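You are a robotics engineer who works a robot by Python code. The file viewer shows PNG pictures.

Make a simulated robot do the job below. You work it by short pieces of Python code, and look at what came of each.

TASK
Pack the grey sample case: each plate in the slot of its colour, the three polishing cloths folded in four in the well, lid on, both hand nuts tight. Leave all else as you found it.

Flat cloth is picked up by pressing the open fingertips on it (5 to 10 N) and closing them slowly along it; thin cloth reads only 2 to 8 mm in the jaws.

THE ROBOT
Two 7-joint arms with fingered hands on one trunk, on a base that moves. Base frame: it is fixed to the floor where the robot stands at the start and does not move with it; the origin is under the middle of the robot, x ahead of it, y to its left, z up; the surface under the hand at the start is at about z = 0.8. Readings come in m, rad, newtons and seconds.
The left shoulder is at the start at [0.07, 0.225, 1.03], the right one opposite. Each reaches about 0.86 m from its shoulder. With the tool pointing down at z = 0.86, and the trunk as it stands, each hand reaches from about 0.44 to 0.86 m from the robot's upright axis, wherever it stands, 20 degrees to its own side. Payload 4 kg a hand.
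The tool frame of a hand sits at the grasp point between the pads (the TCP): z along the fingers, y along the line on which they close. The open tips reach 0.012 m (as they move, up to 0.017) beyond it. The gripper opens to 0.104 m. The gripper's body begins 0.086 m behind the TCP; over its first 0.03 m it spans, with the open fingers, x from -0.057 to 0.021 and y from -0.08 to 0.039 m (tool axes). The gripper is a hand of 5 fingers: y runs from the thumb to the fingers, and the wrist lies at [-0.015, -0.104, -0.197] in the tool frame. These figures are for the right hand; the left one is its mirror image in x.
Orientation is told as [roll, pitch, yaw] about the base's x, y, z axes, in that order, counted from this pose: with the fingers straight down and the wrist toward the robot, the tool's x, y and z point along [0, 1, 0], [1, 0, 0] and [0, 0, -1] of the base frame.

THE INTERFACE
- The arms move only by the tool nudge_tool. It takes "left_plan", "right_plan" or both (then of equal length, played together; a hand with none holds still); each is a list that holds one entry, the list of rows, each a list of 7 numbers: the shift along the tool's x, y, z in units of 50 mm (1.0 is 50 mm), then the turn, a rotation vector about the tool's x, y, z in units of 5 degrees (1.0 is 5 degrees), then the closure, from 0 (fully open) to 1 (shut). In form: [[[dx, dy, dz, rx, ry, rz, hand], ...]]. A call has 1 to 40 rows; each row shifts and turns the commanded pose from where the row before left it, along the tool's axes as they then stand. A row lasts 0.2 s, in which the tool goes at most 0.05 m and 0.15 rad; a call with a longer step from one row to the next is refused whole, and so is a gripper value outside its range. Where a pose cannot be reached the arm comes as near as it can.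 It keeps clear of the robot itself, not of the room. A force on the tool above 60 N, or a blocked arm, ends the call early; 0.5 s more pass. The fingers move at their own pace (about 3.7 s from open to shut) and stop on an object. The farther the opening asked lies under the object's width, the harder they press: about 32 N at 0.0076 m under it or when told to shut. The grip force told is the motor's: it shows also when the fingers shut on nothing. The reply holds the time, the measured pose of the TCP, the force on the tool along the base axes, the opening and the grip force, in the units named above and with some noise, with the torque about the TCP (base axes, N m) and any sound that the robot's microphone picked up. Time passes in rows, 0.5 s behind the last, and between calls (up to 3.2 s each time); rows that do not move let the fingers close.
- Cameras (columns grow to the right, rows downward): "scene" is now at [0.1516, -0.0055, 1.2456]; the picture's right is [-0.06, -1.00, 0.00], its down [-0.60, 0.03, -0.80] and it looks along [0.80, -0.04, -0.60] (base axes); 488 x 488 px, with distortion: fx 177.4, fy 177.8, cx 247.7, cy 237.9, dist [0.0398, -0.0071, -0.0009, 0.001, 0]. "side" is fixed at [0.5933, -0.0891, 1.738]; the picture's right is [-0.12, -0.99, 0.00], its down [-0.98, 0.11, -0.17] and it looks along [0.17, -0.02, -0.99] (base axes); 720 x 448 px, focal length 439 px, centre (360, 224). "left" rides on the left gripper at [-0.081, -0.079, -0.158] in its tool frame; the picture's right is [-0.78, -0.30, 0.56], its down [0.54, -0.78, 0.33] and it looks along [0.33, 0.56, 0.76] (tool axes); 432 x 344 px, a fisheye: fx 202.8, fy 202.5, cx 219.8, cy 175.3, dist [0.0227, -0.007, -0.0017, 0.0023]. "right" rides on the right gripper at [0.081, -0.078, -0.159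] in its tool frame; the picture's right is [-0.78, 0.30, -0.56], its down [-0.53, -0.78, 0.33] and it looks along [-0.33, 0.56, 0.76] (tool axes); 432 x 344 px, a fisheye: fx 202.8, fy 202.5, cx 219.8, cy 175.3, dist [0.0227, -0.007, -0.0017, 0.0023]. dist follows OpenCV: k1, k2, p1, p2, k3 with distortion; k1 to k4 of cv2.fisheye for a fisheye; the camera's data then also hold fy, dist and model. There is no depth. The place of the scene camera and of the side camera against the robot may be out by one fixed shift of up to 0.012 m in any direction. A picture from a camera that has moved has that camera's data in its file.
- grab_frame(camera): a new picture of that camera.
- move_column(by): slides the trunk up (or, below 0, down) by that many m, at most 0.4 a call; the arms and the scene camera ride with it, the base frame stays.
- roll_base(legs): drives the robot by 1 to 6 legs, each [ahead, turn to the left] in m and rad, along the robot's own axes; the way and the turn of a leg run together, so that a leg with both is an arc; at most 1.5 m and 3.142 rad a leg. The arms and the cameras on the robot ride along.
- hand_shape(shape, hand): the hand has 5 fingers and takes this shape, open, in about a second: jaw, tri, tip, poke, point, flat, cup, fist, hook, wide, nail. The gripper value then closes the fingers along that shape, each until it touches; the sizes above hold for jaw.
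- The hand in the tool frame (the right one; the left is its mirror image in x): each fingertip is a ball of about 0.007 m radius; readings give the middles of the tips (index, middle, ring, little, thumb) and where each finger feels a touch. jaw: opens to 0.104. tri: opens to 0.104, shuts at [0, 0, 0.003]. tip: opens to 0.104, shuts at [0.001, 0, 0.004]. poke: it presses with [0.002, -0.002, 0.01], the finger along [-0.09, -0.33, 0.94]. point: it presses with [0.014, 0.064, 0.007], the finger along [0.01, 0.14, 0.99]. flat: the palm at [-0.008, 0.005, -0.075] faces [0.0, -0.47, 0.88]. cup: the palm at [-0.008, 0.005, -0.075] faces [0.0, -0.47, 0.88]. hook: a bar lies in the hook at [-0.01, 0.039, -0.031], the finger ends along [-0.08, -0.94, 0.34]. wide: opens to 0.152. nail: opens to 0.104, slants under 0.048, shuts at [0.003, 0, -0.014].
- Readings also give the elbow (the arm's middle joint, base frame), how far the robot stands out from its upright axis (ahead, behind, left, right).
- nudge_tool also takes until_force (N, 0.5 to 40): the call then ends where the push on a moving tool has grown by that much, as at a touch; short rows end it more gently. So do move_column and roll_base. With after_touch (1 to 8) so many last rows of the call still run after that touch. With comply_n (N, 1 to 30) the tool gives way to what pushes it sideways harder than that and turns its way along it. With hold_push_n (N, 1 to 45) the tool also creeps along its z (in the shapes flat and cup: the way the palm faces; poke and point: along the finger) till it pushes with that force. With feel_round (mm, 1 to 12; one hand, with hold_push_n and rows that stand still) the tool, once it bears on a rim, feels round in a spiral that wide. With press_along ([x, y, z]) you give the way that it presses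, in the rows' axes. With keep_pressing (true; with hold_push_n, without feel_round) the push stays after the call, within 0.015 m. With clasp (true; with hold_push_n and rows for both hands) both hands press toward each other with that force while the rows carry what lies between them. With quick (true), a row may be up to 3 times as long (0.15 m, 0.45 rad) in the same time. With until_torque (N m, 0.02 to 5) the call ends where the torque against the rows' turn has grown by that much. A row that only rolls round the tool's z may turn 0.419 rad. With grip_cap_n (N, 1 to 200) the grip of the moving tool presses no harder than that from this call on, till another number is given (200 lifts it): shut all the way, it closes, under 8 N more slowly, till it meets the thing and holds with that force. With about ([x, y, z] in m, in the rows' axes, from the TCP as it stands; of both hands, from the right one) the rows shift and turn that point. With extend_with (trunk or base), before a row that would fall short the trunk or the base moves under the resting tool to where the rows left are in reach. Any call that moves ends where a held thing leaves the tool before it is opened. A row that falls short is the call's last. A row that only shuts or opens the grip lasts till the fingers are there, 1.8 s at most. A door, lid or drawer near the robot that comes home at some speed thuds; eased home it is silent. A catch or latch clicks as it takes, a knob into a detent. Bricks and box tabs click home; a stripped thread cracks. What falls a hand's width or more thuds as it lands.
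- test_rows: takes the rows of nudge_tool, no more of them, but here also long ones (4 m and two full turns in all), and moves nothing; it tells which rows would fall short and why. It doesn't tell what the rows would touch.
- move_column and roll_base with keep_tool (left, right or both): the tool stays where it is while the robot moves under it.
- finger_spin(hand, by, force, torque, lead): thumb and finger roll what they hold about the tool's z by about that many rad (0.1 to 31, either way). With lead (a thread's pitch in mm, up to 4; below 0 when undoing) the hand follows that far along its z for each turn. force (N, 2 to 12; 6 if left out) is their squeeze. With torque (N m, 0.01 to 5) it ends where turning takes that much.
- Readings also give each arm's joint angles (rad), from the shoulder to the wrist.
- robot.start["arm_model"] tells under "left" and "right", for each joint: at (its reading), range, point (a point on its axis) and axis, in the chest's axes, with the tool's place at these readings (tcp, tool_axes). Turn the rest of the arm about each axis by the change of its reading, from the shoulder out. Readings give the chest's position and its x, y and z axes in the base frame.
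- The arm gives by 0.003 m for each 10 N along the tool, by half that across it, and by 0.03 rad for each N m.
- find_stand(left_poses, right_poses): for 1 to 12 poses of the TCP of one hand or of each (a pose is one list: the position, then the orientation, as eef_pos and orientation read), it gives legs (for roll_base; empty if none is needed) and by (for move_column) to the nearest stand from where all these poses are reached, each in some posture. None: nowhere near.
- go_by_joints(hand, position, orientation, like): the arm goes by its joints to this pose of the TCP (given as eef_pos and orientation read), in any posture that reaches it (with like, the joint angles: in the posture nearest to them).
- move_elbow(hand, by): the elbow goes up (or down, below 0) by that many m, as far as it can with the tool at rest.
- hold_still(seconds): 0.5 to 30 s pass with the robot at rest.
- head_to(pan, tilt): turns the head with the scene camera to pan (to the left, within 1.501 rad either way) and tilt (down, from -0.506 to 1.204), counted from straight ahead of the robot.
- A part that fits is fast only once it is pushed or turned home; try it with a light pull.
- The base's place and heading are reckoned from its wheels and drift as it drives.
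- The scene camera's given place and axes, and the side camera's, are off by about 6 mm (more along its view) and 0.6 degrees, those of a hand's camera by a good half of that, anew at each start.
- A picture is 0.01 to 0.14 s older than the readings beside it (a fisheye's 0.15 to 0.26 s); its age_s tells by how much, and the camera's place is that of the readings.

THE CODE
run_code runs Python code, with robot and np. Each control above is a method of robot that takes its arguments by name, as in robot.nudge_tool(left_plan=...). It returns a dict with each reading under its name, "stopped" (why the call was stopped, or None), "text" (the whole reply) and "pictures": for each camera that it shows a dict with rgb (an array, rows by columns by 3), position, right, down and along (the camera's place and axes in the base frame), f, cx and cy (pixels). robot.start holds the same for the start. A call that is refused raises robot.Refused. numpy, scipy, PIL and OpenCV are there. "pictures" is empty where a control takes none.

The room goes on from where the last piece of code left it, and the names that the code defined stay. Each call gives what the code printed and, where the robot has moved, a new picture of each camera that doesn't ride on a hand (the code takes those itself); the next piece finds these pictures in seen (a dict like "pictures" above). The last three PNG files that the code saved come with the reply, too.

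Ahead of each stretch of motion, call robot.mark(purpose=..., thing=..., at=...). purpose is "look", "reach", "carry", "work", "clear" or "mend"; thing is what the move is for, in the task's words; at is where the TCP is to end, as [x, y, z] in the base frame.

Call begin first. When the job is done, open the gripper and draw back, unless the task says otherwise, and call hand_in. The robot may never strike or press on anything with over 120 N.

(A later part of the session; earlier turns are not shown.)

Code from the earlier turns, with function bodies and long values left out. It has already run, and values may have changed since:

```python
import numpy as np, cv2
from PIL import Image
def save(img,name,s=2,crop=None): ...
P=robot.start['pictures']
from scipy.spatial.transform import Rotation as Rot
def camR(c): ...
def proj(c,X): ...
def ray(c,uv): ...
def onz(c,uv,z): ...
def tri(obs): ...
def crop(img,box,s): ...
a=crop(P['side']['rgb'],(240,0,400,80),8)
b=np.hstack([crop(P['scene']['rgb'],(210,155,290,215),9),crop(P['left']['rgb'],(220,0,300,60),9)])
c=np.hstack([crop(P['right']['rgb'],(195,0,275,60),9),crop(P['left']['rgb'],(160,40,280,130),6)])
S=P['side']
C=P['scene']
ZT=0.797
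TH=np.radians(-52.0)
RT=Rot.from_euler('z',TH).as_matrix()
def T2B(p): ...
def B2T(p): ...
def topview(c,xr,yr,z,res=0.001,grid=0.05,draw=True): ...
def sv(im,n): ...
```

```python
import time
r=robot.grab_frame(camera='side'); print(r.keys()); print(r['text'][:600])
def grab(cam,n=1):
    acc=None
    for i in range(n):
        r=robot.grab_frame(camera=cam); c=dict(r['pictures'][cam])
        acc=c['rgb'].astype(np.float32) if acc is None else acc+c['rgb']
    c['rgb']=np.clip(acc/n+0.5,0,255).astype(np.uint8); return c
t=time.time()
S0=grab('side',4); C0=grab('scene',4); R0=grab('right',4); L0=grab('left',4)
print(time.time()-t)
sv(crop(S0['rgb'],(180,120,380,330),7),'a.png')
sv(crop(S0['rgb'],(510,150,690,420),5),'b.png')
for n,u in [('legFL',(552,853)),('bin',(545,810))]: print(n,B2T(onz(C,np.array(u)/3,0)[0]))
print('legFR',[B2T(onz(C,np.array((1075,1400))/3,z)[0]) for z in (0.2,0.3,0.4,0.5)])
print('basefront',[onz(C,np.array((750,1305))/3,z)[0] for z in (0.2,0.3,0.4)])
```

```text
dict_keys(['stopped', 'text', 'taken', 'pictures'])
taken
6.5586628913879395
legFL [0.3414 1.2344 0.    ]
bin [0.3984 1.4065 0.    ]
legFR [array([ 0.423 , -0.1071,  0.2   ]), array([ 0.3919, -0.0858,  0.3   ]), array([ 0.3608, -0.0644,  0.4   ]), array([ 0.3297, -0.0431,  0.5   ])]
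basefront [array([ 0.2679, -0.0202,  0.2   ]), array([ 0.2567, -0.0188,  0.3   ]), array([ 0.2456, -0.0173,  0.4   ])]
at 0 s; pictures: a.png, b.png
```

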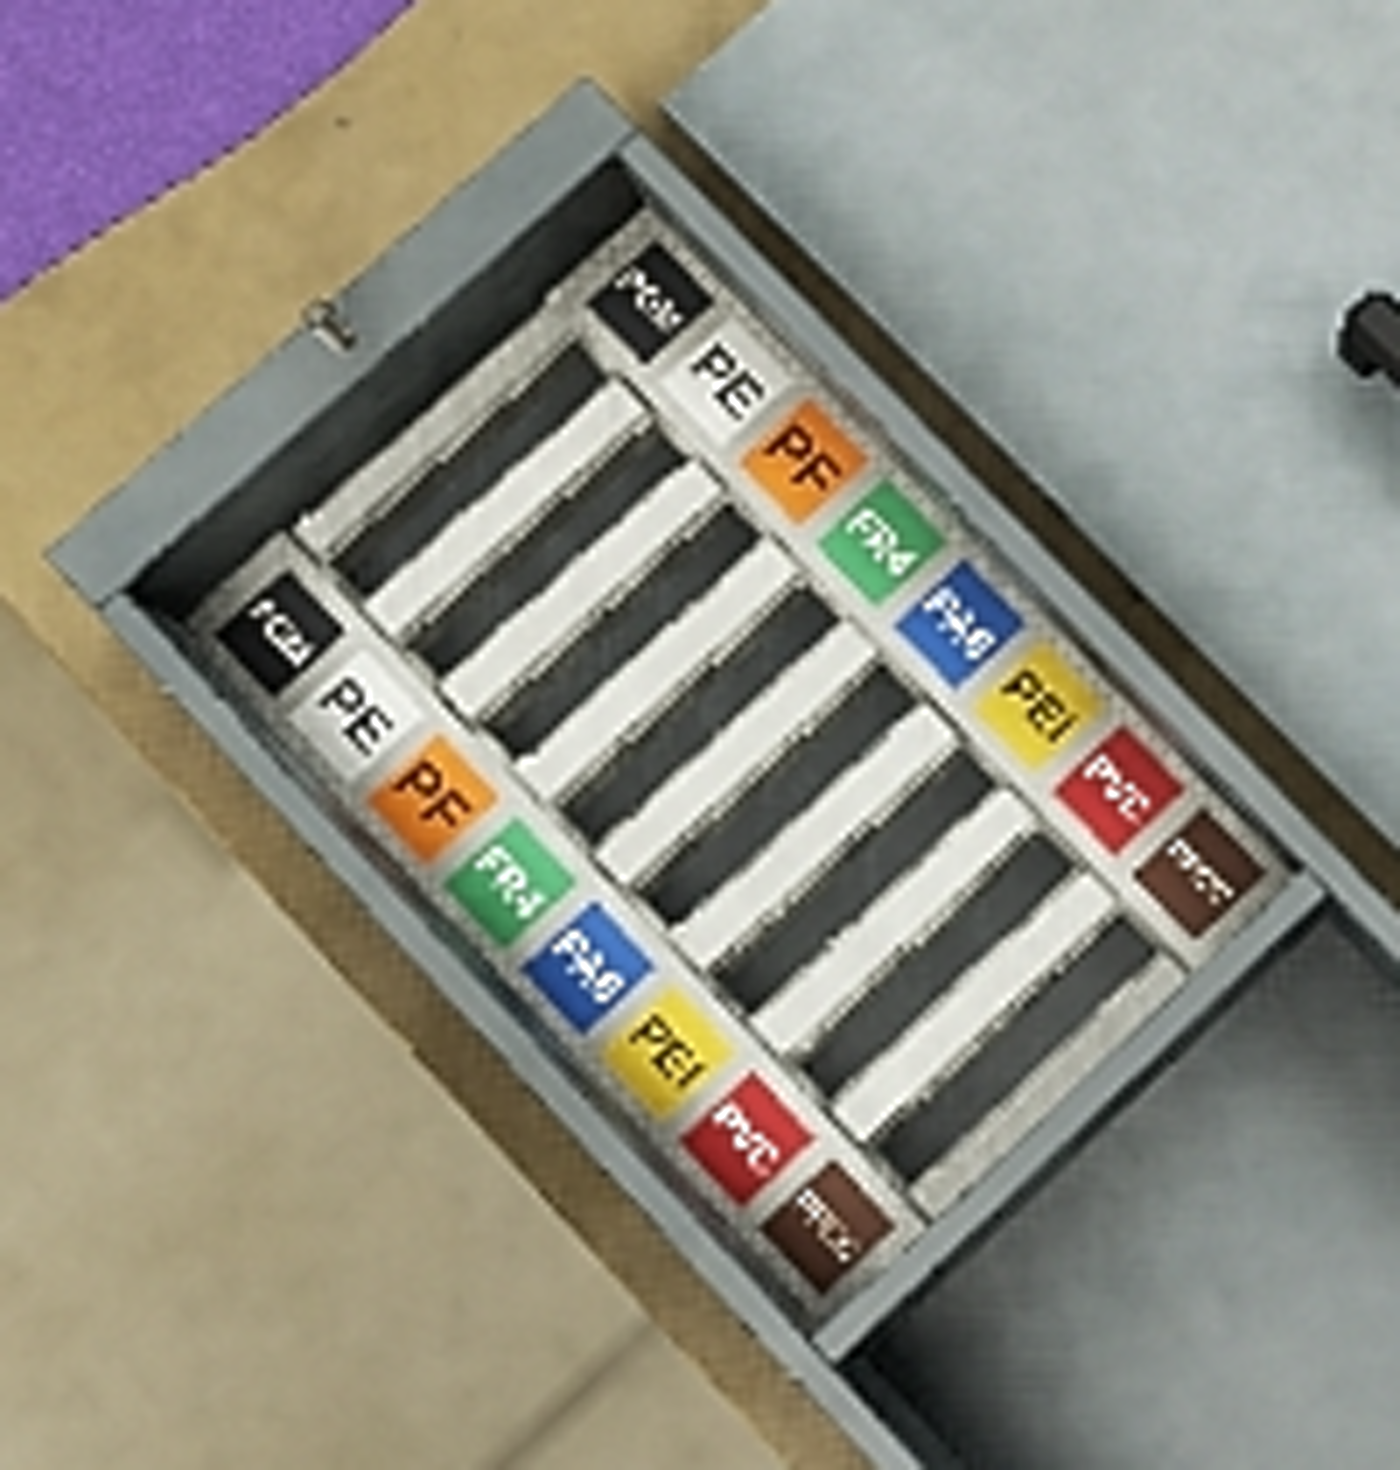

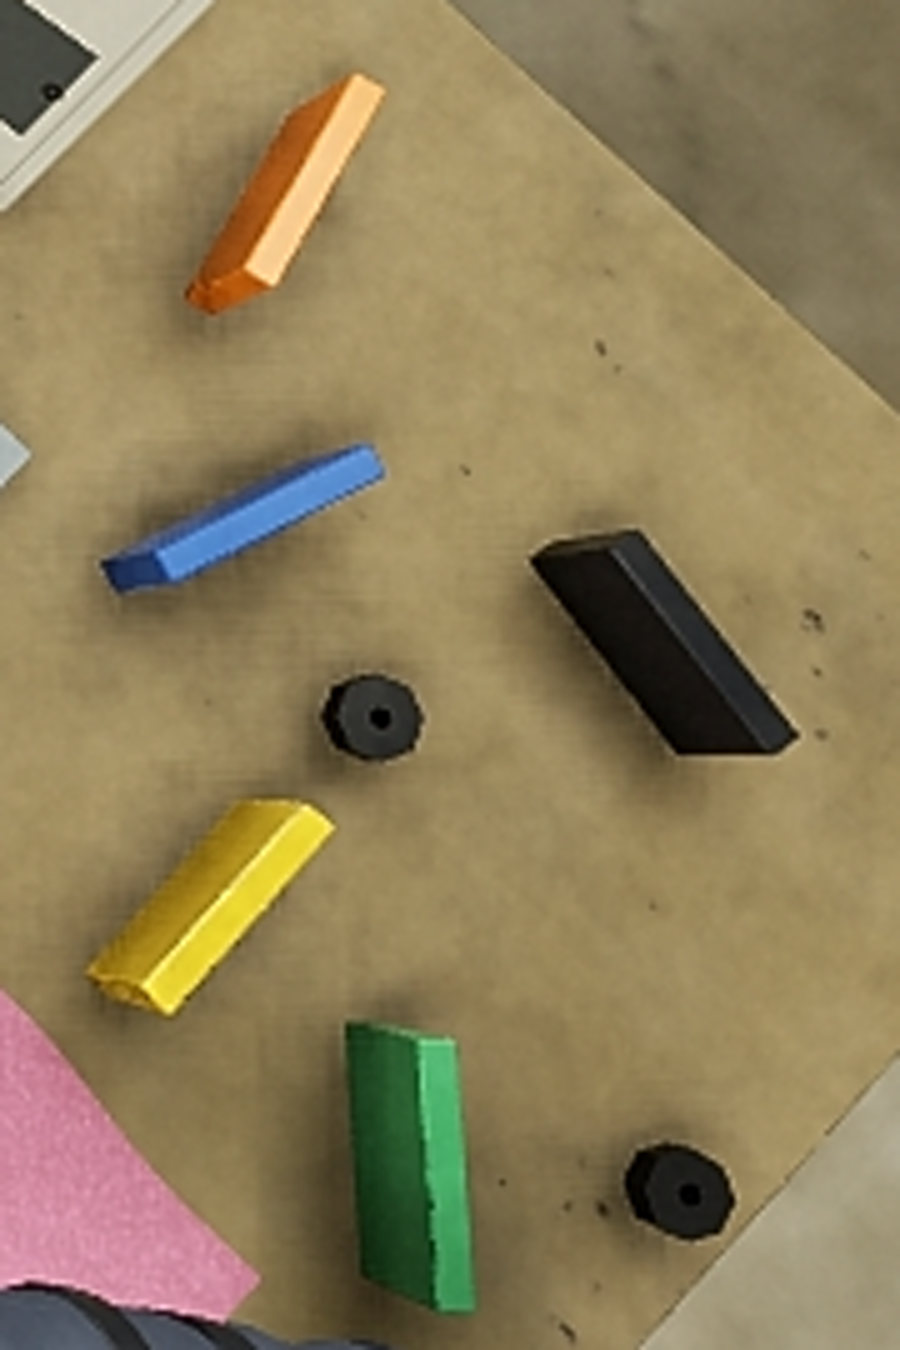

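```python
def cp(p,o,s): return np.array(p,float)/s+np.array(o)
o=(510,150)
tops={'orange':[(357,73),(385,89),(274,287),(245,270)],'blue':[(371,444),(386,474),(170,584),(156,551)],'black':[(638,530),(798,735),(775,754),(612,548)],'yellow':[(305,800),(335,826),(170,1016),(143,990)],'green':[(420,1038),(456,1040),(474,1311),(438,1311)]}
for t,b in [((245,270),(185,295)),((156,551),(102,562)),((775,754),(677,754)),((143,990),(86,973)),((420,1038),(346,1022)),((438,1311),(360,1274))]:
    B=onz(S,cp(b,o,5),ZT)[0]
    zs=np.arange(0.82,0.9,0.001); e=[np.linalg.norm(onz(S,cp(t,o,5),z)[0][:2]-B[:2]) for z in zs]; print(round(zs[np.argmin(e)]-ZT,3),round(min(e),4))
PL={}
def rectfit(Q):
    c=Q.mean(0); u,s,vt=np.linalg.svd(Q[:,:2]-c[:2]); a=np.degrees(np.arctan2(vt[0,1],vt[0,0])); a=(a+90)%180-90
    return c,a,s
for k,v in tops.items():
    Q=B2T(onz(S,cp(v,o,5),ZT+0.06)); PL[k]=rectfit(Q); print(k,PL[k])
Q=B2T(onz(S,cp([(733,114),(770,148),(530,400),(493,368)],(240,0),8),ZT+0.06)); PL['white']=rectfit(Q);print(PL['white'])
print('red',B2T(onz(S,cp([(1055,137),(1103,137),(1062,0),(1120,0)],(240,0),8),ZT+0.06)))
print('brown',B2T(onz(C,cp([(428,255),(520,288)],(210,155),9),ZT)), tri([(C,cp((428,255),(210,155),9)),(R0,cp((505,890-540),(195,0),9))]))
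labs=[(650,302),(728,380),(803,461),(880,543),(958,625),(1038,706),(1117,790),(1198,875)]
labf=[(280,633),(357,716),(432,798),(509,883),(588,967),(666,1052),(746,1139),(828,1226)]
print(B2T(onz(S,cp(labs,(180,120),7),0.83)));print(B2T(onz(S,cp(labf,(180,120),7),0.83)))
print(tri([(S,cp(labs[2],(180,120),7)),(R0,(480/3,155/3)),(L0,(915/3,204/3))]))
print(tri([(S,cp(labs[6],(180,120),7)),(R0,(494/3,291/3)),(L0,(1089/3,222/3))]))
print(tri([(R0,(494/3,291/3)),(L0,(1089/3,222/3))]))
print('nuts',B2T(onz(S,cp([(380,718),(689,1195)],o,5),ZT+0.02)))
```

```text
0.057 0.0015
0.057 0.0004
0.06 0.0003
0.059 0.0007
0.058 0.0009
0.059 0.0002
orange (array([0.9125, 0.2685, 0.857 ]), np.float64(13.155706261950172), array([0.0995, 0.0132]))
blue (array([0.7942, 0.1904, 0.857 ]), np.float64(-18.598253004509473), array([0.1004, 0.0136]))
black (array([0.8786, 0.0353, 0.857 ]), np.float64(79.52887065819561), array([0.0984, 0.0129]))
yellow (array([0.6678, 0.0978, 0.857 ]), np.float64(1.543482698122034), array([0.1003, 0.0144]))
green (array([ 0.6494, -0.0236,  0.857 ]), np.float64(44.05346669096048), array([0.0995, 0.0138]))
(array([0.7794, 0.8898, 0.857 ]), np.float64(5.161233024357131), array([0.1003, 0.0143]))
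red [[0.888  0.8339 0.857 ]
 [0.8975 0.8245 0.857 ]
 [0.9192 0.8625 0.857 ]
 [0.9307 0.8511 0.857 ]]
brown [[0.9783 1.0164 0.797 ]
 [0.9817 0.9188 0.797 ]] (array([ 1.3565, -0.1431,  0.8177]), [0.005, 0.005])
[[0.5054 0.7505 0.83  ]
 [0.5056 0.7155 0.83  ]
 [0.5045 0.6807 0.83  ]
 [0.5035 0.6456 0.83  ]
 [0.5029 0.6107 0.83  ]
 [0.5028 0.5759 0.83  ]
 [0.502  0.5409 0.83  ]
 [0.5013 0.5056 0.83  ]]
[[0.3556 0.7525 0.83  ]
 [0.3552 0.7172 0.83  ]
 [0.3546 0.6829 0.83  ]
 [0.3538 0.6478 0.83  ]
 [0.3536 0.6128 0.83  ]
 [0.353  0.5782 0.83  ]
 [0.3524 0.543  0.83  ]
 [0.3523 0.5078 0.83  ]]
(array([0.848 , 0.0195, 0.8347]), [0.0027, 0.0042, 0.0051])
(array([ 0.7362, -0.0648,  0.8335]), [0.0026, 0.0046, 0.0052])
(array([ 0.7408, -0.0673,  0.8291]), [0.0043, 0.0043])
nuts [[ 0.7779  0.0927  0.817 ]
 [ 0.7218 -0.1167  0.817 ]]
at 0 s; pictures: none, as the robot has not moved
```

```python
print('cardBL',B2T(onz(S,np.array((796,176))/2.2,ZT)),'cardBR',B2T(onz(S,np.array((1121,422))/2.2,ZT)))
X,e=tri([(S,np.array((1358,187))/2.2),(R0,(1165/3,427/3))]);print('TR?',B2T(X),e)
X,e=tri([(C,np.array((852,443))/3),(R0,(958/3,85/3))]);print('TL',B2T(X),e)
from scipy.optimize import least_squares
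AM=robot.start['arm_model']
R_DOWN=np.array([[0,1,0],[1,0,0],[0,0,-1]],float).T
def ori2R(o): return Rot.from_euler('xyz',o).as_matrix()@R_DOWN
def R2ori(R): return Rot.from_matrix(R@R_DOWN.T).as_euler('xyz')
def rodr(a,t):
    K=np.array([[0,-a[2],a[1]],[a[2],0,-a[0]],[-a[1],a[0],0]]); return np.eye(3)+np.sin(t)*K+(1-np.cos(t))*K@K
_AM={h:dict(at=np.array(AM[h]['at']),pt=np.array(AM[h]['point']),ax=np.array([np.array(a)/np.linalg.norm(a) for a in AM[h]['axis']]),rng=np.array(AM[h]['range']),tcp=np.array(AM[h]['tcp']),R=np.array(AM[h]['tool_axes']).T) for h in AM}
def fk(h,q,full=False):
    m=_AM[h];R=np.eye(3);t=np.zeros(3);pts=[];axs=[]
    for i in range(7):
        pts.append(R@m['pt'][i]+t); axs.append(R@m['ax'][i])
        Ri=rodr(m['ax'][i],q[i]-m['at'][i]); ti=m['pt'][i]-Ri@m['pt'][i]
        t=R@ti+t;R=R@Ri
    p=R@m['tcp']+t
    return (p,R@m['R'],np.array(pts),np.array(axs)) if full else (p,R@m['R'])
def ik(h,p,R,q0=None,it=80,margin=0.05):
    m=_AM[h]; q=m['at'].copy() if q0 is None else np.array(q0,float)
    lo=m['rng'][:,0]+margin;hi=m['rng'][:,1]-margin
    for k in range(it):
        pp,RR,pts,axs=fk(h,q,True)
        e=np.r_[p-pp,0.3*Rot.from_matrix(R@RR.T).as_rotvec()]
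        if np.linalg.norm(e)<2e-4: break
        J=np.vstack([np.cross(axs,pp-pts).T,0.3*axs.T])
        act=np.ones(7)
        for _ in range(3):
            Ja=J*act; dq=Ja.T@np.linalg.solve(Ja@Ja.T+1e-4*np.eye(6),e)
            bad=((q<=lo+1e-6)&(dq<0))|((q>=hi-1e-6)&(dq>0))
            if not (bad&(act>0)).any(): break
            act[bad]=0
        n=np.abs(dq).max(); q=np.clip(q+dq*min(1,0.25/max(n,1e-9)),lo,hi)
    return q,np.linalg.norm(e)
for h in _AM:
    p=_AM[h]['pt'];print(h,np.linalg.norm(p[3]-p[1]),np.linalg.norm(p[5]-p[3]),(p[5]-_AM[h]['tcp'])@_AM[h]['R'])
r=robot.test_rows(right_plan=[[[0,6,0,0,0,0,0]]]);print(r['text'])
r=robot.find_stand(right_poses=[[*T2B([0.9125,0.2685,0.85]),0,0,TH+np.radians(103)]]);print(r)
```

```text
cardBL [[0.7893 0.7653 0.797 ]] cardBR [[0.8348 0.3481 0.797 ]]
TR? [0.9725 0.3589 1.0782] [0.0055, 0.0055]
TL [0.8331 0.6894 1.0846] [0.0085, 0.0085]
left 0.33054318931117005 0.3106848081255342 [ 0.015  -0.1044 -0.1973]
right 0.330610238800918 0.3106815250381007 [-0.015  -0.1044 -0.1972]
right hand would fall short: row 1 (row 1: the arm is stretched; short by 0.022 m and 0.0 rad; no clear posture reaches the last pose from here; it does with the base 0.1 m ahead and 0.0 to the left; it does with the tool turned by [0.367, -0.367, 0.0] rad about the base axes; with extend_with the robot looks for a place from which the rows are in reach)
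right fingertips at the last pose, as now bent (base frame): [[0.883, -0.184, 0.954], [0.884, -0.201, 0.953], [0.884, -0.218, 0.957], [0.882, -0.233, 0.976], [0.766, -0.19, 0.955]]
{'stopped': None, 'text': 'legs: [[0.375, 0.0]]\nby: 0.1', 'legs': [[0.375, 0.0]], 'by': 0.1, 'pictures': {}}
at 0 s; pictures: scene, side
```

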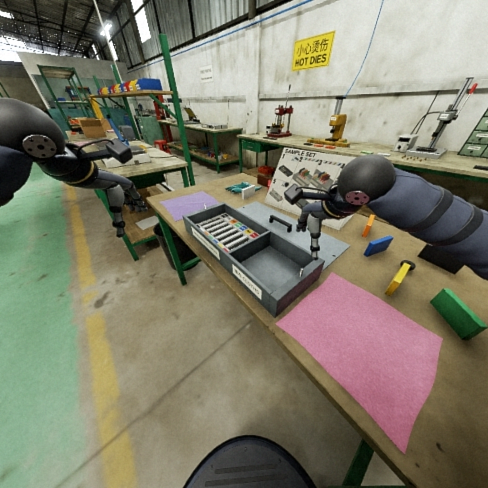

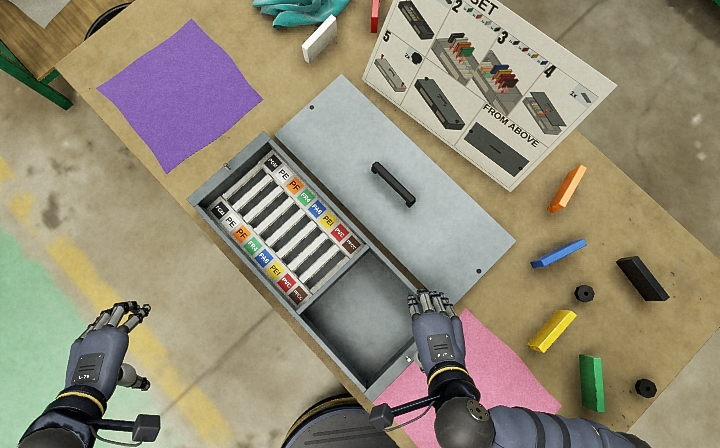

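```python
robot.mark(purpose='look',thing='plates and the bench edge',at=[0.525,-0.19,0.957])
r=robot.head_to(pan=-0.65,tilt=1.1); ST=r
print(r['text'])
C1=grab('scene',2); print({k:v for k,v in C1.items() if k!='rgb'})
save(C1['rgb'],'a.png',2.5)
```

```text
clock: 1.4
left_eef_pos: [0.5611, 0.2575, 1.0212]
left_orientation: [-0.002, 0.0, 0.004]
left_wrist_force: [0.1, 0.0, -0.2]
left_moment: [-0.01, 0.0, 0.0]
left_opening: 0.1036
left_grasp_force: 0.0
left_shape: jaw
left_fingertips: [[-0.0056, 0.0583, 0.0034], [0.0108, 0.0592, 0.0044], [0.0282, 0.0606, -0.0003], [0.0426, 0.0573, -0.0192], [-0.0004, -0.0581, 0.002]]
left_joint angles: [1.611, 0.895, -1.014, 1.787, 1.225, -1.703, 0.766]
left_elbow: [0.289, 0.472, 1.049]
right_eef_pos: [0.5252, -0.1899, 0.957]
right_orientation: [0.0, 0.002, 0.0]
right_wrist_force: [0.0, -0.1, 0.1]
right_moment: [-0.01, 0.0, 0.01]
right_opening: 0.1036
right_grasp_force: 0.0
right_shape: jaw
right_fingertips: [[0.0069, 0.0577, 0.0035], [-0.0108, 0.0596, 0.0042], [-0.0281, 0.0585, 0.0004], [-0.0429, 0.0572, -0.0191], [0.0001, -0.059, 0.0027]]
right_joint angles: [1.524, 0.853, -1.094, 2.028, 1.147, -1.689, 1.04]
right_elbow: [0.3, -0.462, 1.028]
trunk travel left (down, up): [-0.525, 0.415]
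robot x, y, heading: [-0.0001, 0.0024, -0.004]
stands out: [0.64, 0.27, 0.55, 0.54]
chest position: [0.0002, 0.0001, 1.0299]
chest axes: [[1.0, 0.0, -0.0002], [0.0, 1.0, 0.0], [0.0002, 0.0, 1.0]]
head pan, tilt: [-0.651, 1.1]
{'position': array([ 0.1069, -0.043 ,  1.2051]), 'right': array([-0.6054, -0.7959,  0.0001]), 'down': array([-0.7094,  0.5395, -0.4536]), 'along': array([ 0.3609, -0.2747, -0.8912]), 'f': 177.4, 'cx': 247.7, 'cy': 237.9, 'fy': 177.8, 'dist': array([ 0.0398, -0.0071, -0.0009,  0.001 ,  0.    ]), 'model': 'radial', 'age_s': 0.024}
at 1 s; pictures: scene, side, a.png
```

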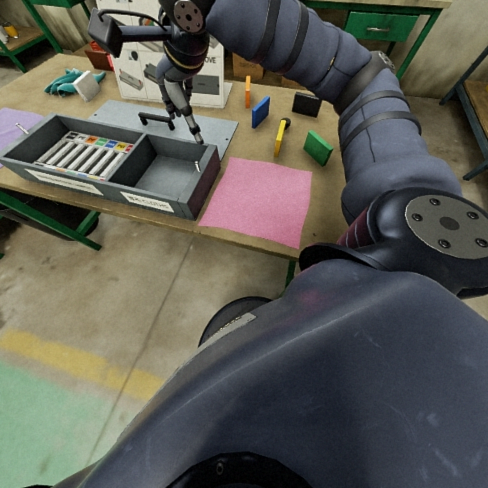

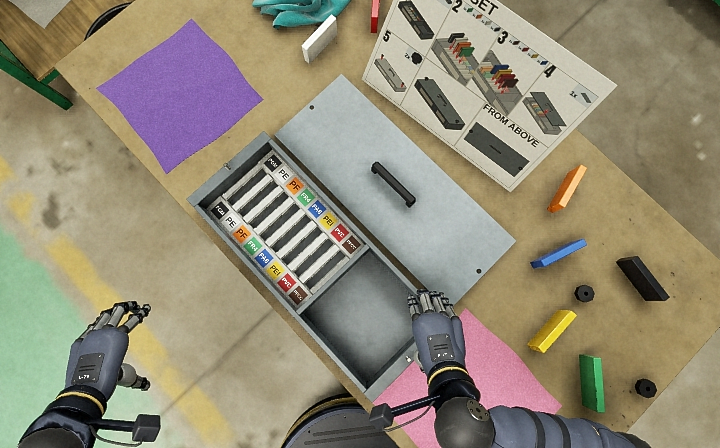

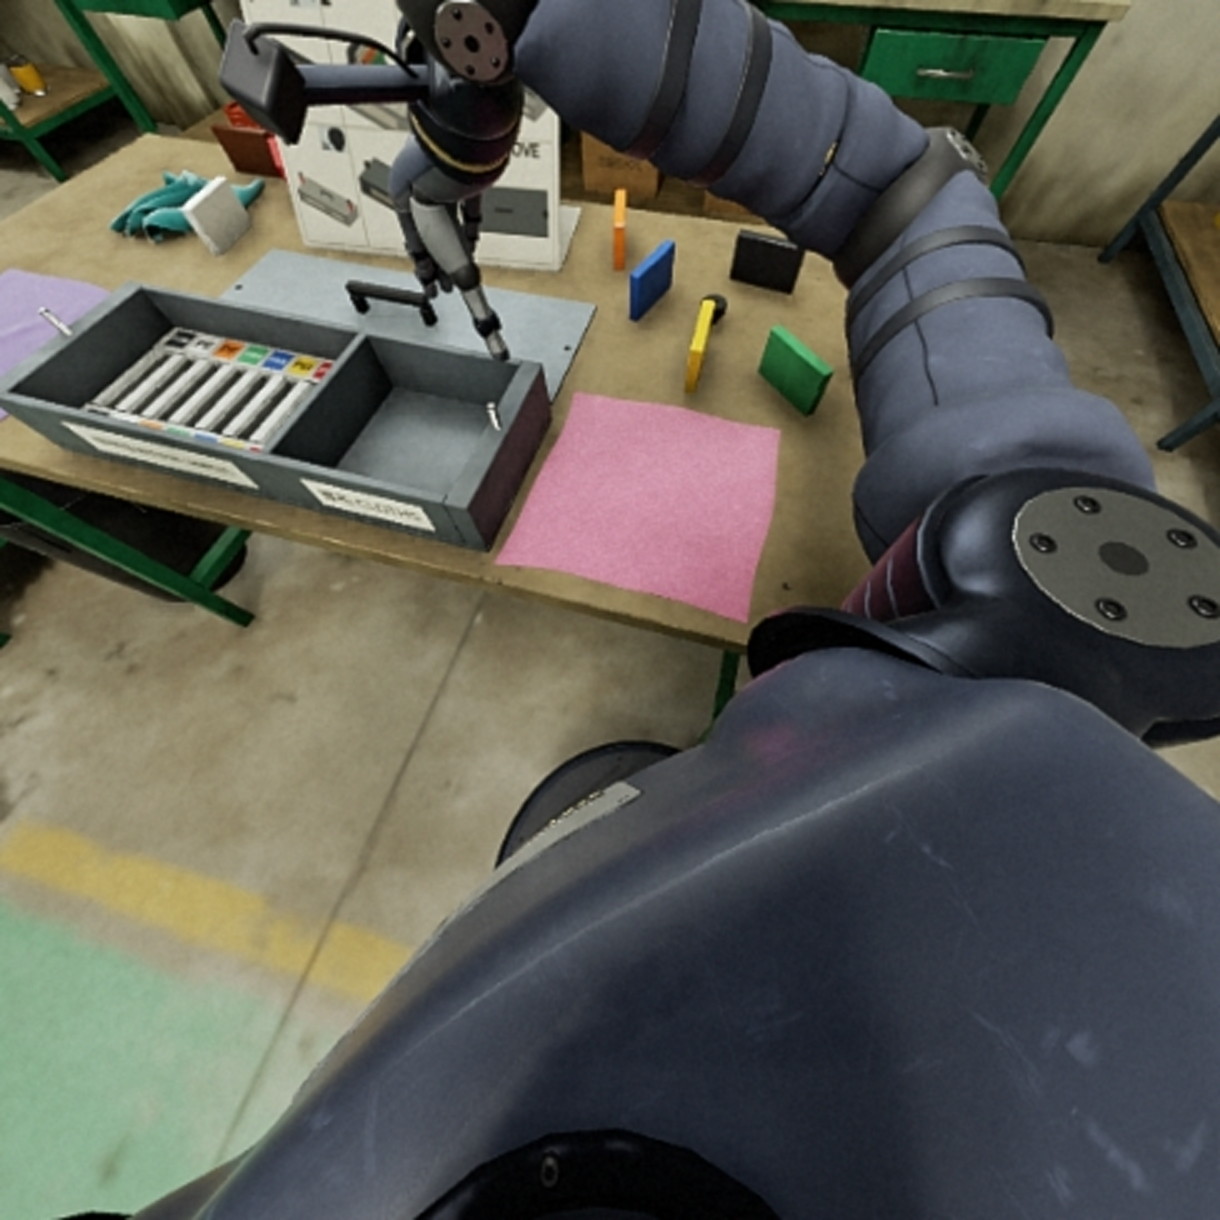

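```python
def Rz(a): return Rot.from_euler('z',np.radians(a)).as_matrix()
def toolT(yaw,tilt=0,pitch=0):
    # table-frame tool rotation: y axis at angle yaw; tilt about tool y; pitch about tool x
    return Rz(yaw)@R_DOWN@Rot.from_euler('y',np.radians(tilt)).as_matrix()@Rot.from_euler('x',np.radians(pitch)).as_matrix()
def chk(h,stand,p,R,q0=None,show=True,name=''):
    x,y,hd,z=stand; Rs=Rz(hd); pc=Rs.T@(np.array(p)-[x,y,z]); q,e=ik(h,pc,Rs.T@R,q0)
    pts=fk(h,q,True)[2]; el=Rs@pts[3]+[x,y,z]
    if show: print(name,'err %.4f'%e,np.round(q,2),'elbow',np.round(el,2),'d %.3f'%np.linalg.norm(pts[5]-pts[1]))
    return q,e
st=(0.079,0.149,72,1.03)
SLY=dict(black=0.7515,white=0.7164,orange=0.6818,green=0.6467,blue=0.6117,yellow=0.577,red=0.542,brown=0.5067)
for k,yaw,tl in [('orange',103,0),('orange',103,-10),('orange',103,10),('blue',71.4,0),('yellow',91.5,0),('green',134,0),('black',-10.5,0)]:
    p=PL[k][0].copy();p[2]=0.85
    chk('right',st,p,toolT(yaw,tl),name=k); chk('right',st,p+[0,0,0.08],toolT(yaw,tl),name='  up')
    chk('right',st,[0.428,SLY[k],0.86],toolT(89.4,tl),name='  slot')
```

```text
orange err 0.0002 [ 1.45  1.39 -1.18  0.37  1.95 -1.64 -1.53] elbow [0.64 0.12 1.03] d 0.636
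  up err 0.0021 [ 1.89  1.24 -0.93  0.12  1.3  -1.82 -1.57] elbow [0.64 0.16 1.08] d 0.641
  slot err 0.0001 [ 1.35  0.75 -1.18  1.71  1.08 -1.29  0.61] elbow [0.59 0.32 0.98] d 0.451
orange err 0.0000 [ 1.36  1.63 -1.32  0.82  2.16 -1.33 -1.47] elbow [0.63 0.05 1.03] d 0.603
  up err 0.0000 [ 1.43  1.55 -0.96  0.75  1.82 -1.59 -1.36] elbow [0.64 0.07 1.04] d 0.610
  slot err 0.0000 [ 1.4   0.71 -1.25  1.75  0.95 -1.38  0.63] elbow [0.59 0.33 0.99] d 0.442
orange err 0.0325 [ 1.35  1.25 -0.25  0.24  1.1  -1.87 -1.51] elbow [0.65 0.15 1.03] d 0.640
  up err 0.0405 [ 1.69  1.23 -0.25  0.26  0.8  -1.96 -1.47] elbow [0.64 0.16 1.06] d 0.640
  slot err 0.0000 [ 1.3   0.79 -1.12  1.66  1.22 -1.2   0.57] elbow [0.6  0.3  0.97] d 0.461
blue err 0.0001 [ 1.45  2.18 -1.49  1.65  2.   -1.   -0.63] elbow [ 0.53 -0.1   1.05] d 0.465
  up err 0.0000 [ 1.48  2.15 -1.25  1.6   1.95 -1.25 -0.53] elbow [ 0.54 -0.1   1.05] d 0.474
  slot err 0.0000 [ 1.31  0.93 -1.15  1.98  1.09 -1.32  0.71] elbow [0.62 0.26 0.98] d 0.384
yellow err 0.0001 [ 2.28  2.51 -1.47  1.92  1.73 -1.85 -0.84] elbow [ 0.45 -0.11  0.87] d 0.401
  up err 0.0001 [ 1.67  2.49 -1.26  1.87  2.12 -1.55 -0.87] elbow [ 0.44 -0.16  1.01] d 0.413
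  slot err 0.0000 [ 1.28  1.02 -1.14  2.11  1.1  -1.33  0.75] elbow [0.63 0.24 0.99] d 0.352
green err 0.0013 [ 1.67  2.52 -1.49  1.57  2.11 -1.96 -1.87] elbow [ 0.44 -0.16  1.01] d 0.481
  up err 0.0029 [ 1.37  2.52 -1.33  1.52  2.34 -1.96 -1.88] elbow [ 0.44 -0.16  1.08] d 0.491
  slot err 0.0001 [ 1.33  0.84 -1.17  1.85  1.08 -1.31  0.66] elbow [0.61 0.29 0.98] d 0.417
black err 0.0000 [ 1.41  2.27 -1.5   1.62  1.17 -1.08  0.93] elbow [ 0.51 -0.12  1.06] d 0.471
  up err 0.0000 [ 1.45  2.24 -1.26  1.57  1.19 -1.33  0.8 ] elbow [ 0.51 -0.12  1.06] d 0.481
  slot err 0.0000 [ 1.39  0.57 -1.2   1.39  1.08 -1.23  0.48] elbow [0.56 0.37 0.99] d 0.518
at 1 s; pictures: none, as the robot has not moved
```

```python
def ikbest(h,stand,p,R,n=1):
    # IK with null-space push away from limits; returns q, margin
    x,y,hd,z=stand; Rs=Rz(hd); pc=Rs.T@(np.array(p)-[x,y,z]); Rc=Rs.T@R
    best=None
    for mg in (0.45,0.35,0.25,0.15,0.05):
        q,e=ik(h,pc,Rc,None,60,mg)
        if e<0.001: return q,mg
    return q,0
for st in [(0.09,0.115,52,1.03),(0.09,0.15,60,1.03),(0.1,0.1,40,1.03),(0.1,0.15,50,1.03),(0.1,0.15,50,1.08),(0.1,0.2,45,1.05),(0.09,0.14,62,1.08)]:
    out=[]
    for k,yaw,tl in [('orange',103,-15),('blue',71.4,0),('yellow',91.5,0),('green',134,0),('black',-10.5,0)]:
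        p=PL[k][0].copy();p[2]=0.85
        out.append((k,ikbest('right',st,p,toolT(yaw,tl))[1],ikbest('right',st,p+[0,0,0.08],toolT(yaw,tl))[1],ikbest('right',st,[0.428,SLY[k],0.86],toolT(89.4,tl))[1],ikbest('right',st,[0.428,SLY[k],0.94],toolT(89.4,tl))[1]))
    print(st,out)
```

```text
(0.09, 0.115, 52, 1.03) [('orange', 0.45, 0.45, 0.45, 0.35), ('blue', 0.45, 0.45, 0.45, 0.45), ('yellow', 0.45, 0.45, 0.45, 0.45), ('green', 0.45, 0.35, 0.45, 0.45), ('black', 0.45, 0.45, 0.15, 0.05)]
(0.09, 0.15, 60, 1.03) [('orange', 0.45, 0.45, 0.45, 0.45), ('blue', 0.45, 0.45, 0.45, 0.45), ('yellow', 0.25, 0.35, 0.45, 0.45), ('green', 0.25, 0.15, 0.45, 0.45), ('black', 0.45, 0.45, 0.45, 0.45)]
(0.1, 0.1, 40, 1.03) [('orange', 0.45, 0.25, 0, 0), ('blue', 0.45, 0.45, 0.35, 0.25), ('yellow', 0.45, 0.45, 0.45, 0.45), ('green', 0.45, 0.35, 0.15, 0.15), ('black', 0.45, 0.45, 0, 0)]
(0.1, 0.15, 50, 1.03) [('orange', 0.45, 0.45, 0.45, 0.45), ('blue', 0.45, 0.45, 0.45, 0.45), ('yellow', 0.45, 0.45, 0.45, 0.45), ('green', 0.45, 0.25, 0.45, 0.45), ('black', 0.45, 0.45, 0.25, 0.25)]
(0.1, 0.15, 50, 1.08) [('orange', 0.45, 0.45, 0.45, 0.45), ('blue', 0.45, 0.45, 0.45, 0.45), ('yellow', 0.45, 0.45, 0.45, 0.45), ('green', 0.45, 0.35, 0.45, 0.45), ('black', 0.45, 0.45, 0.25, 0.25)]
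(0.1, 0.2, 45, 1.05) [('orange', 0.45, 0.45, 0.45, 0.45), ('blue', 0.45, 0.45, 0.45, 0.45), ('yellow', 0.45, 0.45, 0.45, 0.45), ('green', 0.45, 0.25, 0.45, 0.45), ('black', 0.45, 0.45, 0.35, 0.35)]
(0.09, 0.14, 62, 1.08) [('orange', 0.45, 0.45, 0.45, 0.45), ('blue', 0.45, 0.45, 0.45, 0.45), ('yellow', 0.25, 0.25, 0.45, 0.45), ('green', 0.25, 0.15, 0.45, 0.45), ('black', 0.45, 0.45, 0.45, 0.45)]
at 1 s; pictures: none, as the robot has not moved
```

```python
def brief(r,hs=('left','right')):
    print('t',r['clock'],'stopped:',r['stopped'],'base',r['robot x, y, heading'],'chest z',r['chest position'][2])
    for h in hs:
        R=RT.T@ori2R(r[h+'_orientation'])
        print(h,'T',B2T(r[h+'_eef_pos']),'oriT',np.round(np.degrees(R2ori(R)),1),'F_T',np.round(B2T(r[h+'_wrist_force']),1),'M',np.round(B2T(r[h+'_moment']),2),'open',r[h+'_opening'],'grip',r[h+'_grasp_force'],'q',np.round(r[h+'_joint angles'],2),'elb',np.round(B2T(r[h+'_elbow']),2))
    known=['clock','eef_pos','orientation','wrist_force','moment','opening','grasp_force','shape','fingertips','joint angles','elbow','trunk travel','robot x, y','stands out','chest','head pan']
    for l in r['text'].split('\n'):
        if not any(k in l.split(':')[0] for k in known): print('  >',l)
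robot.mark(purpose='reach',thing='plates',at=list(T2B([0.53,0.48,0.957])))
ST=robot.roll_base(legs=[[0.165,np.radians(6)]]); brief(ST)
S1=grab('side',2); C2=grab('scene',2); R1=grab('right',3); L1=grab('left',2)
save(R1['rgb'],'r.png',3); save(C2['rgb'],'a.png',2.5)
```

```text
t 5.2 stopped: stopped in leg 1: the robot was blocked (the scanner: something stands in the base's way); the commanded pose is now the measured one base [0.0613, 0.005, 0.037] chest z 1.0299
left T [0.1553 0.6532 1.0212] oriT [-0.1  0.  54.3] F_T [-0.2 -0.1  0.5] M [ 0.03 -0.06  0.21] open 0.1036 grip 0.2 q [ 1.61  0.9  -1.01  1.79  1.23 -1.7   0.77] elb [-0.18  0.56  1.05]
right T [0.4972 0.3624 0.9569] oriT [ 0.   0.1 54.1] F_T [1.7 0.3 0. ] M [0.21 0.23 0.08] open 0.1036 grip 0.0 q [ 1.52  0.85 -1.09  2.03  1.15 -1.69  1.04] elb [0.59 0.02 1.03]
  > stops so far: 1
  > stopped in leg 1: the robot was blocked (the scanner: something stands in the base's way); the commanded pose is now the measured one
at 5 s; pictures: scene, side, r.png, a.png
```

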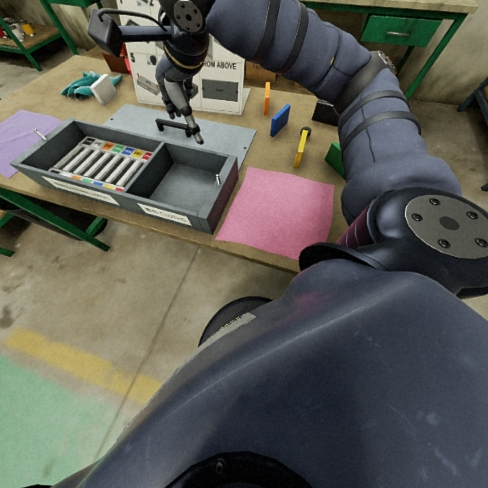

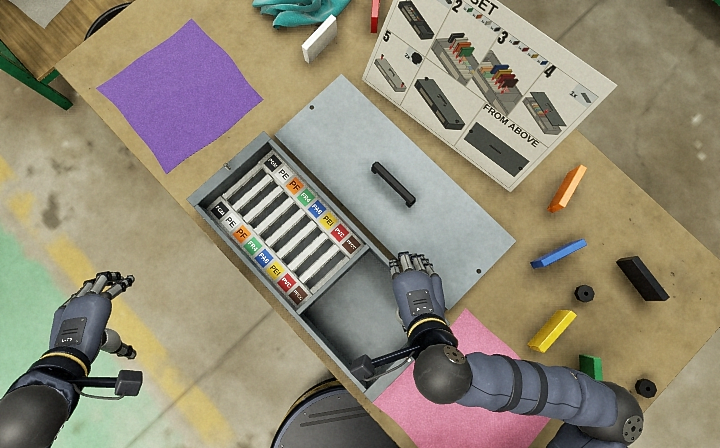

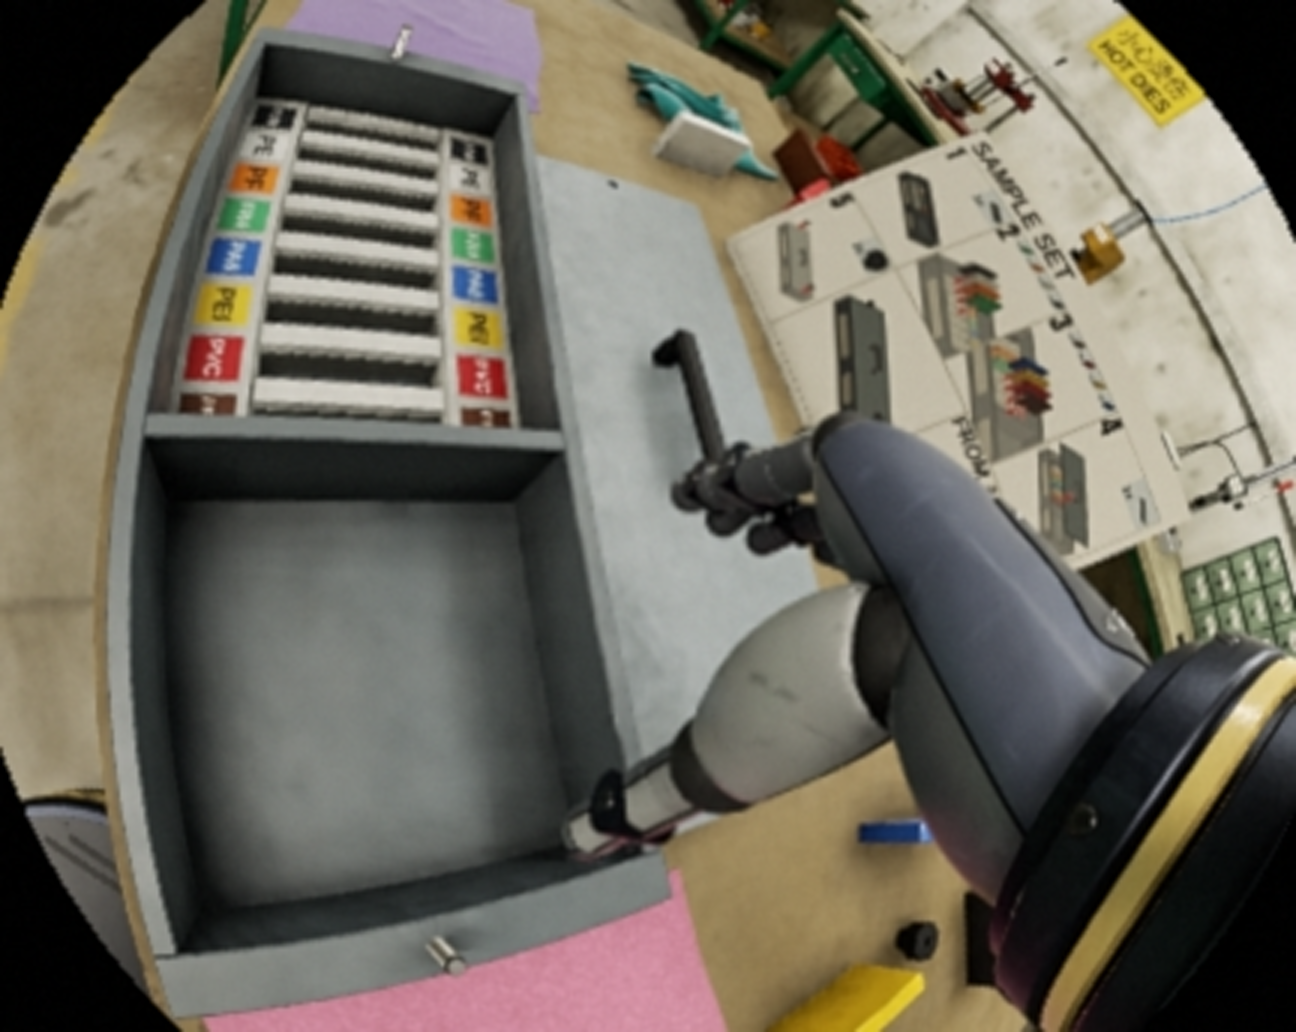

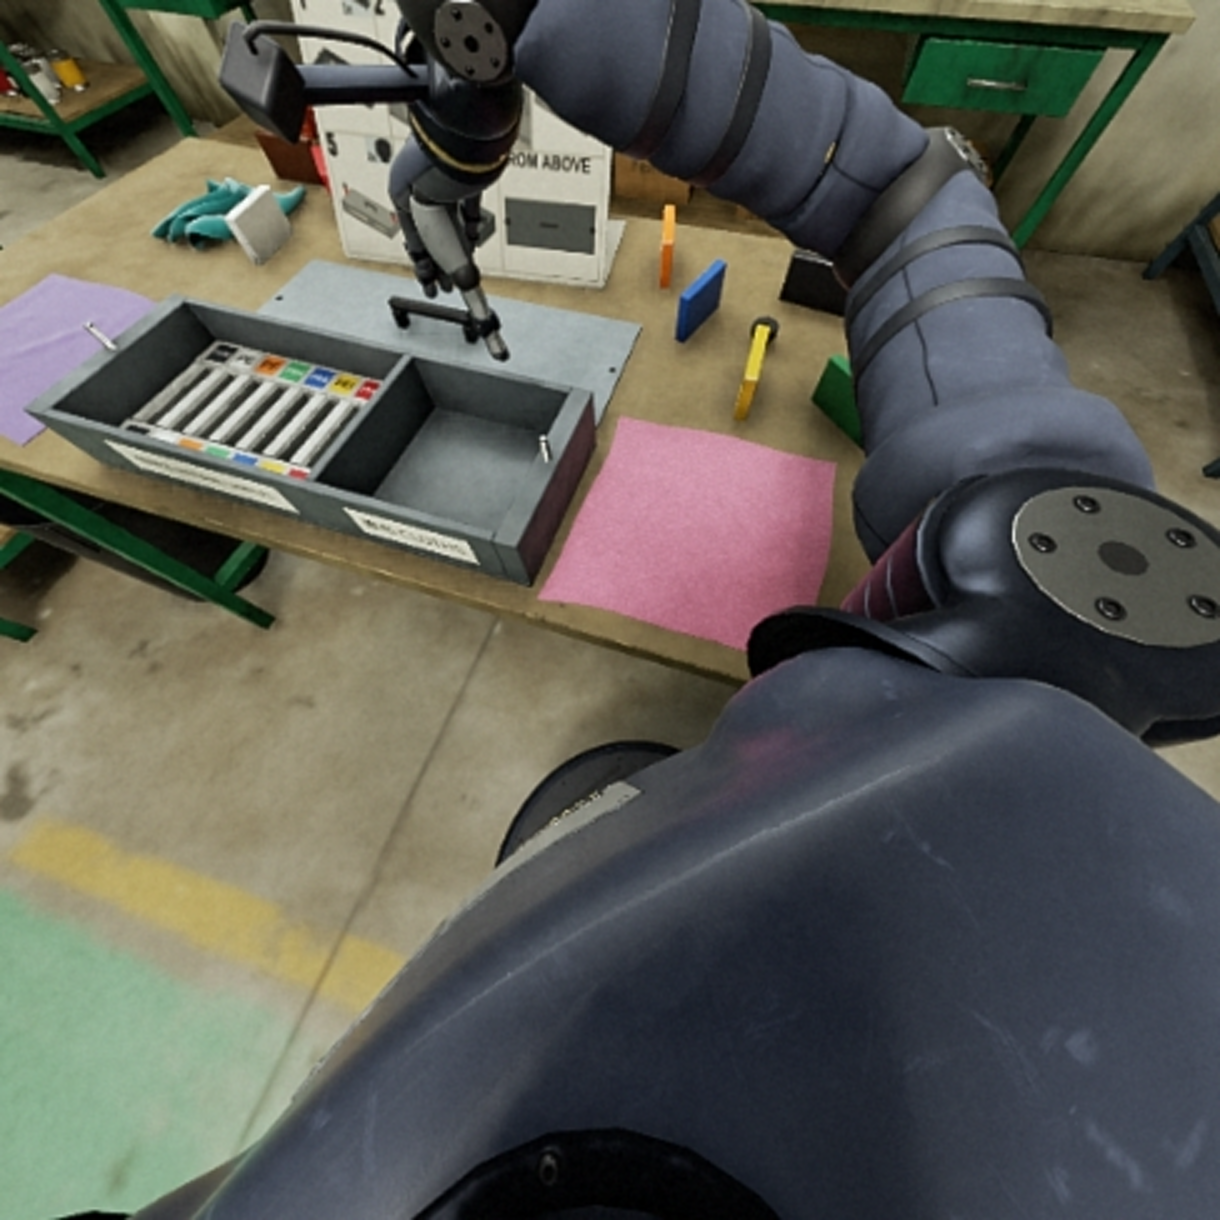

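```python
sv(np.hstack([crop(C0['rgb'],(320,400,440,488),7),crop(C1['rgb'],(250,230,340,318),7)]),'a.png')
for z in (0.1,0.3,0.5,0.7):
    print(z,B2T(onz(C0,np.array((1080,1400))/3,z)[0]),B2T(onz(C1,np.array((725,690))/2.5,z)[0]))
for z in (0.15,0.25,0.35):
    Q=onz(C0,np.array([(552,1460),(620,1365),(750,1305),(870,1355),(945,1460)])/3,z); print(z,Q[:,:2].round(3).tolist(),np.hypot(Q[:,0],Q[:,1]))
    Q=onz(S1,np.array([(272,446),(285,414),(305,392),(335,377)]),z)-[0.061,0.005,0]; print('  ',Q[:,:2].round(3).tolist(),np.hypot(Q[:,0],Q[:,1]))
```

```text
0.1 [ 0.459  -0.1326  0.1   ] [ 0.4521 -0.1242  0.1   ]
0.3 [ 0.3959 -0.0892  0.3   ] [ 0.3883 -0.0913  0.3   ]
0.5 [ 0.3329 -0.0458  0.5   ] [ 0.3245 -0.0584  0.5   ]
0.7 [ 0.2698 -0.0024  0.7   ] [ 0.2608 -0.0254  0.7   ]
0.15 [[0.167, 0.22], [0.233, 0.149], [0.273, -0.021], [0.223, -0.173], [0.142, -0.242]] [0.2763 0.2764 0.2742 0.2827 0.2805]
   [[0.083, 0.257], [0.18, 0.205], [0.243, 0.13], [0.28, 0.022]] [0.2702 0.2724 0.2757 0.2813]
0.25 [[0.166, 0.2], [0.225, 0.135], [0.262, -0.019], [0.217, -0.158], [0.143, -0.22]] [0.2593 0.2627 0.263  0.2682 0.2626]
   [[0.111, 0.235], [0.202, 0.186], [0.261, 0.116], [0.296, 0.015]] [0.26   0.2745 0.2859 0.2967]
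0.35 [[0.164, 0.179], [0.218, 0.121], [0.251, -0.018], [0.21, -0.143], [0.144, -0.199]] [0.2429 0.2492 0.2518 0.2541 0.2453]
   [[0.14, 0.213], [0.224, 0.167], [0.28, 0.102], [0.312, 0.008]] [0.2546 0.2795 0.2975 0.3122]
at 5 s; pictures: a.png
```

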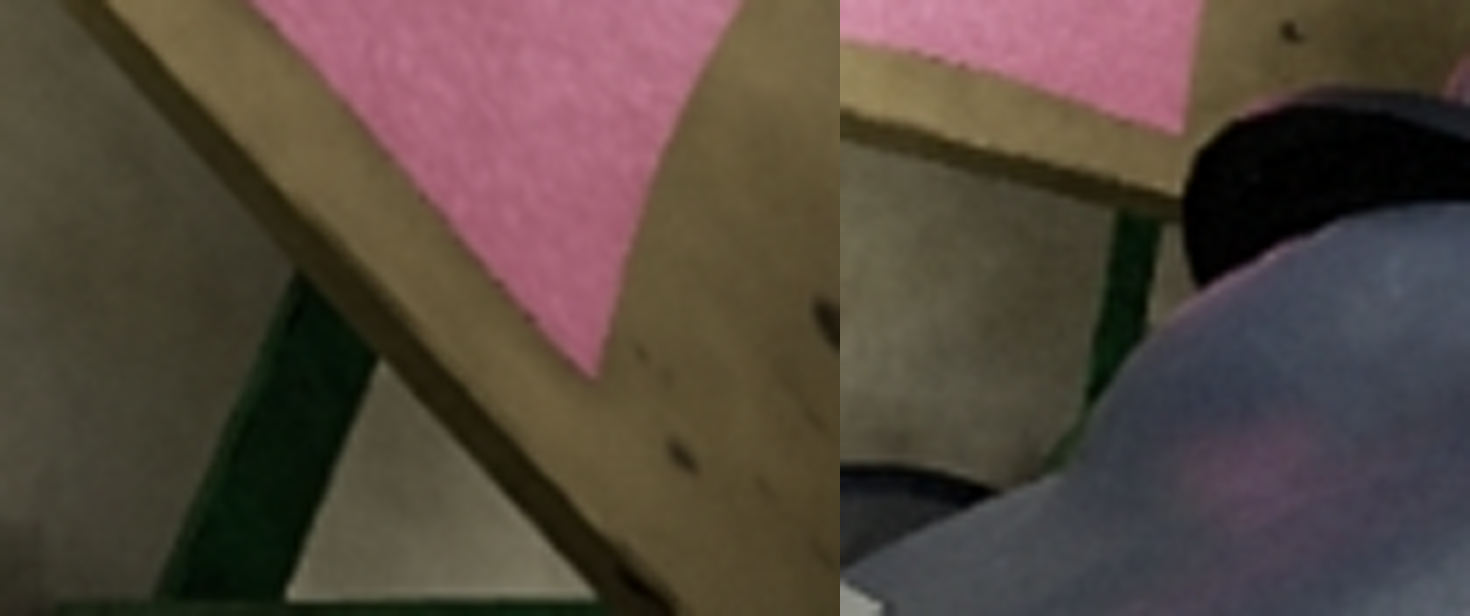

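```python
_proj0=proj
def topview(c,xr,yr,z,res=0.001,grid=0.05,draw=True,fmt='%.2f'):
    xs=xr[1]-res*np.arange(int(round((xr[1]-xr[0])/res))); ys=yr[1]-res*np.arange(int(round((yr[1]-yr[0])/res)))
    Y,X=np.meshgrid(ys,xs); pts=T2B(np.stack([X.ravel(),Y.ravel(),np.full(X.size,z)],1))
    uv=(proj(c,pts)-0.5).astype(np.float32).reshape(X.shape+(2,))
    behind=((pts-c['position'])@c['along']<0.01).reshape(X.shape); uv[behind]=-10
    im=cv2.remap(np.ascontiguousarray(c['rgb']),uv[...,0],uv[...,1],cv2.INTER_CUBIC)
    if draw:
        ov=im.copy(); gx=np.arange(np.ceil(xr[0]/grid)*grid,xr[1],grid); gy=np.arange(np.ceil(yr[0]/grid)*grid,yr[1],grid)
        for x in gx: r=int(round((xr[1]-x)/res)); cv2.line(ov,(0,r),(im.shape[1],r),(255,255,255),1)
        for y in gy: q=int(round((yr[1]-y)/res)); cv2.line(ov,(q,0),(q,im.shape[0]),(255,255,255),1)
        im=cv2.addWeighted(ov,0.3,im,0.7,0)
        for x in gx: r=int(round((xr[1]-x)/res)); cv2.putText(im,fmt%x,(2,r-2),0,0.42,(255,255,0),1,cv2.LINE_AA)
        for y in gy: q=int(round((yr[1]-y)/res)); cv2.putText(im,fmt%y,(q+2,12),0,0.42,(255,255,0),1,cv2.LINE_AA)
    return im
ims=[topview(c,(0.28,0.56),(0.46,0.82),0.831,0.0005) for c in (S0,R1,L1,C2)]
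sv(np.vstack([np.hstack(ims[:2]),np.hstack(ims[2:])]),'a.png')
save(L1['rgb'],'l.png',3)
```

```text
at 5 s; pictures: a.png, l.png
```

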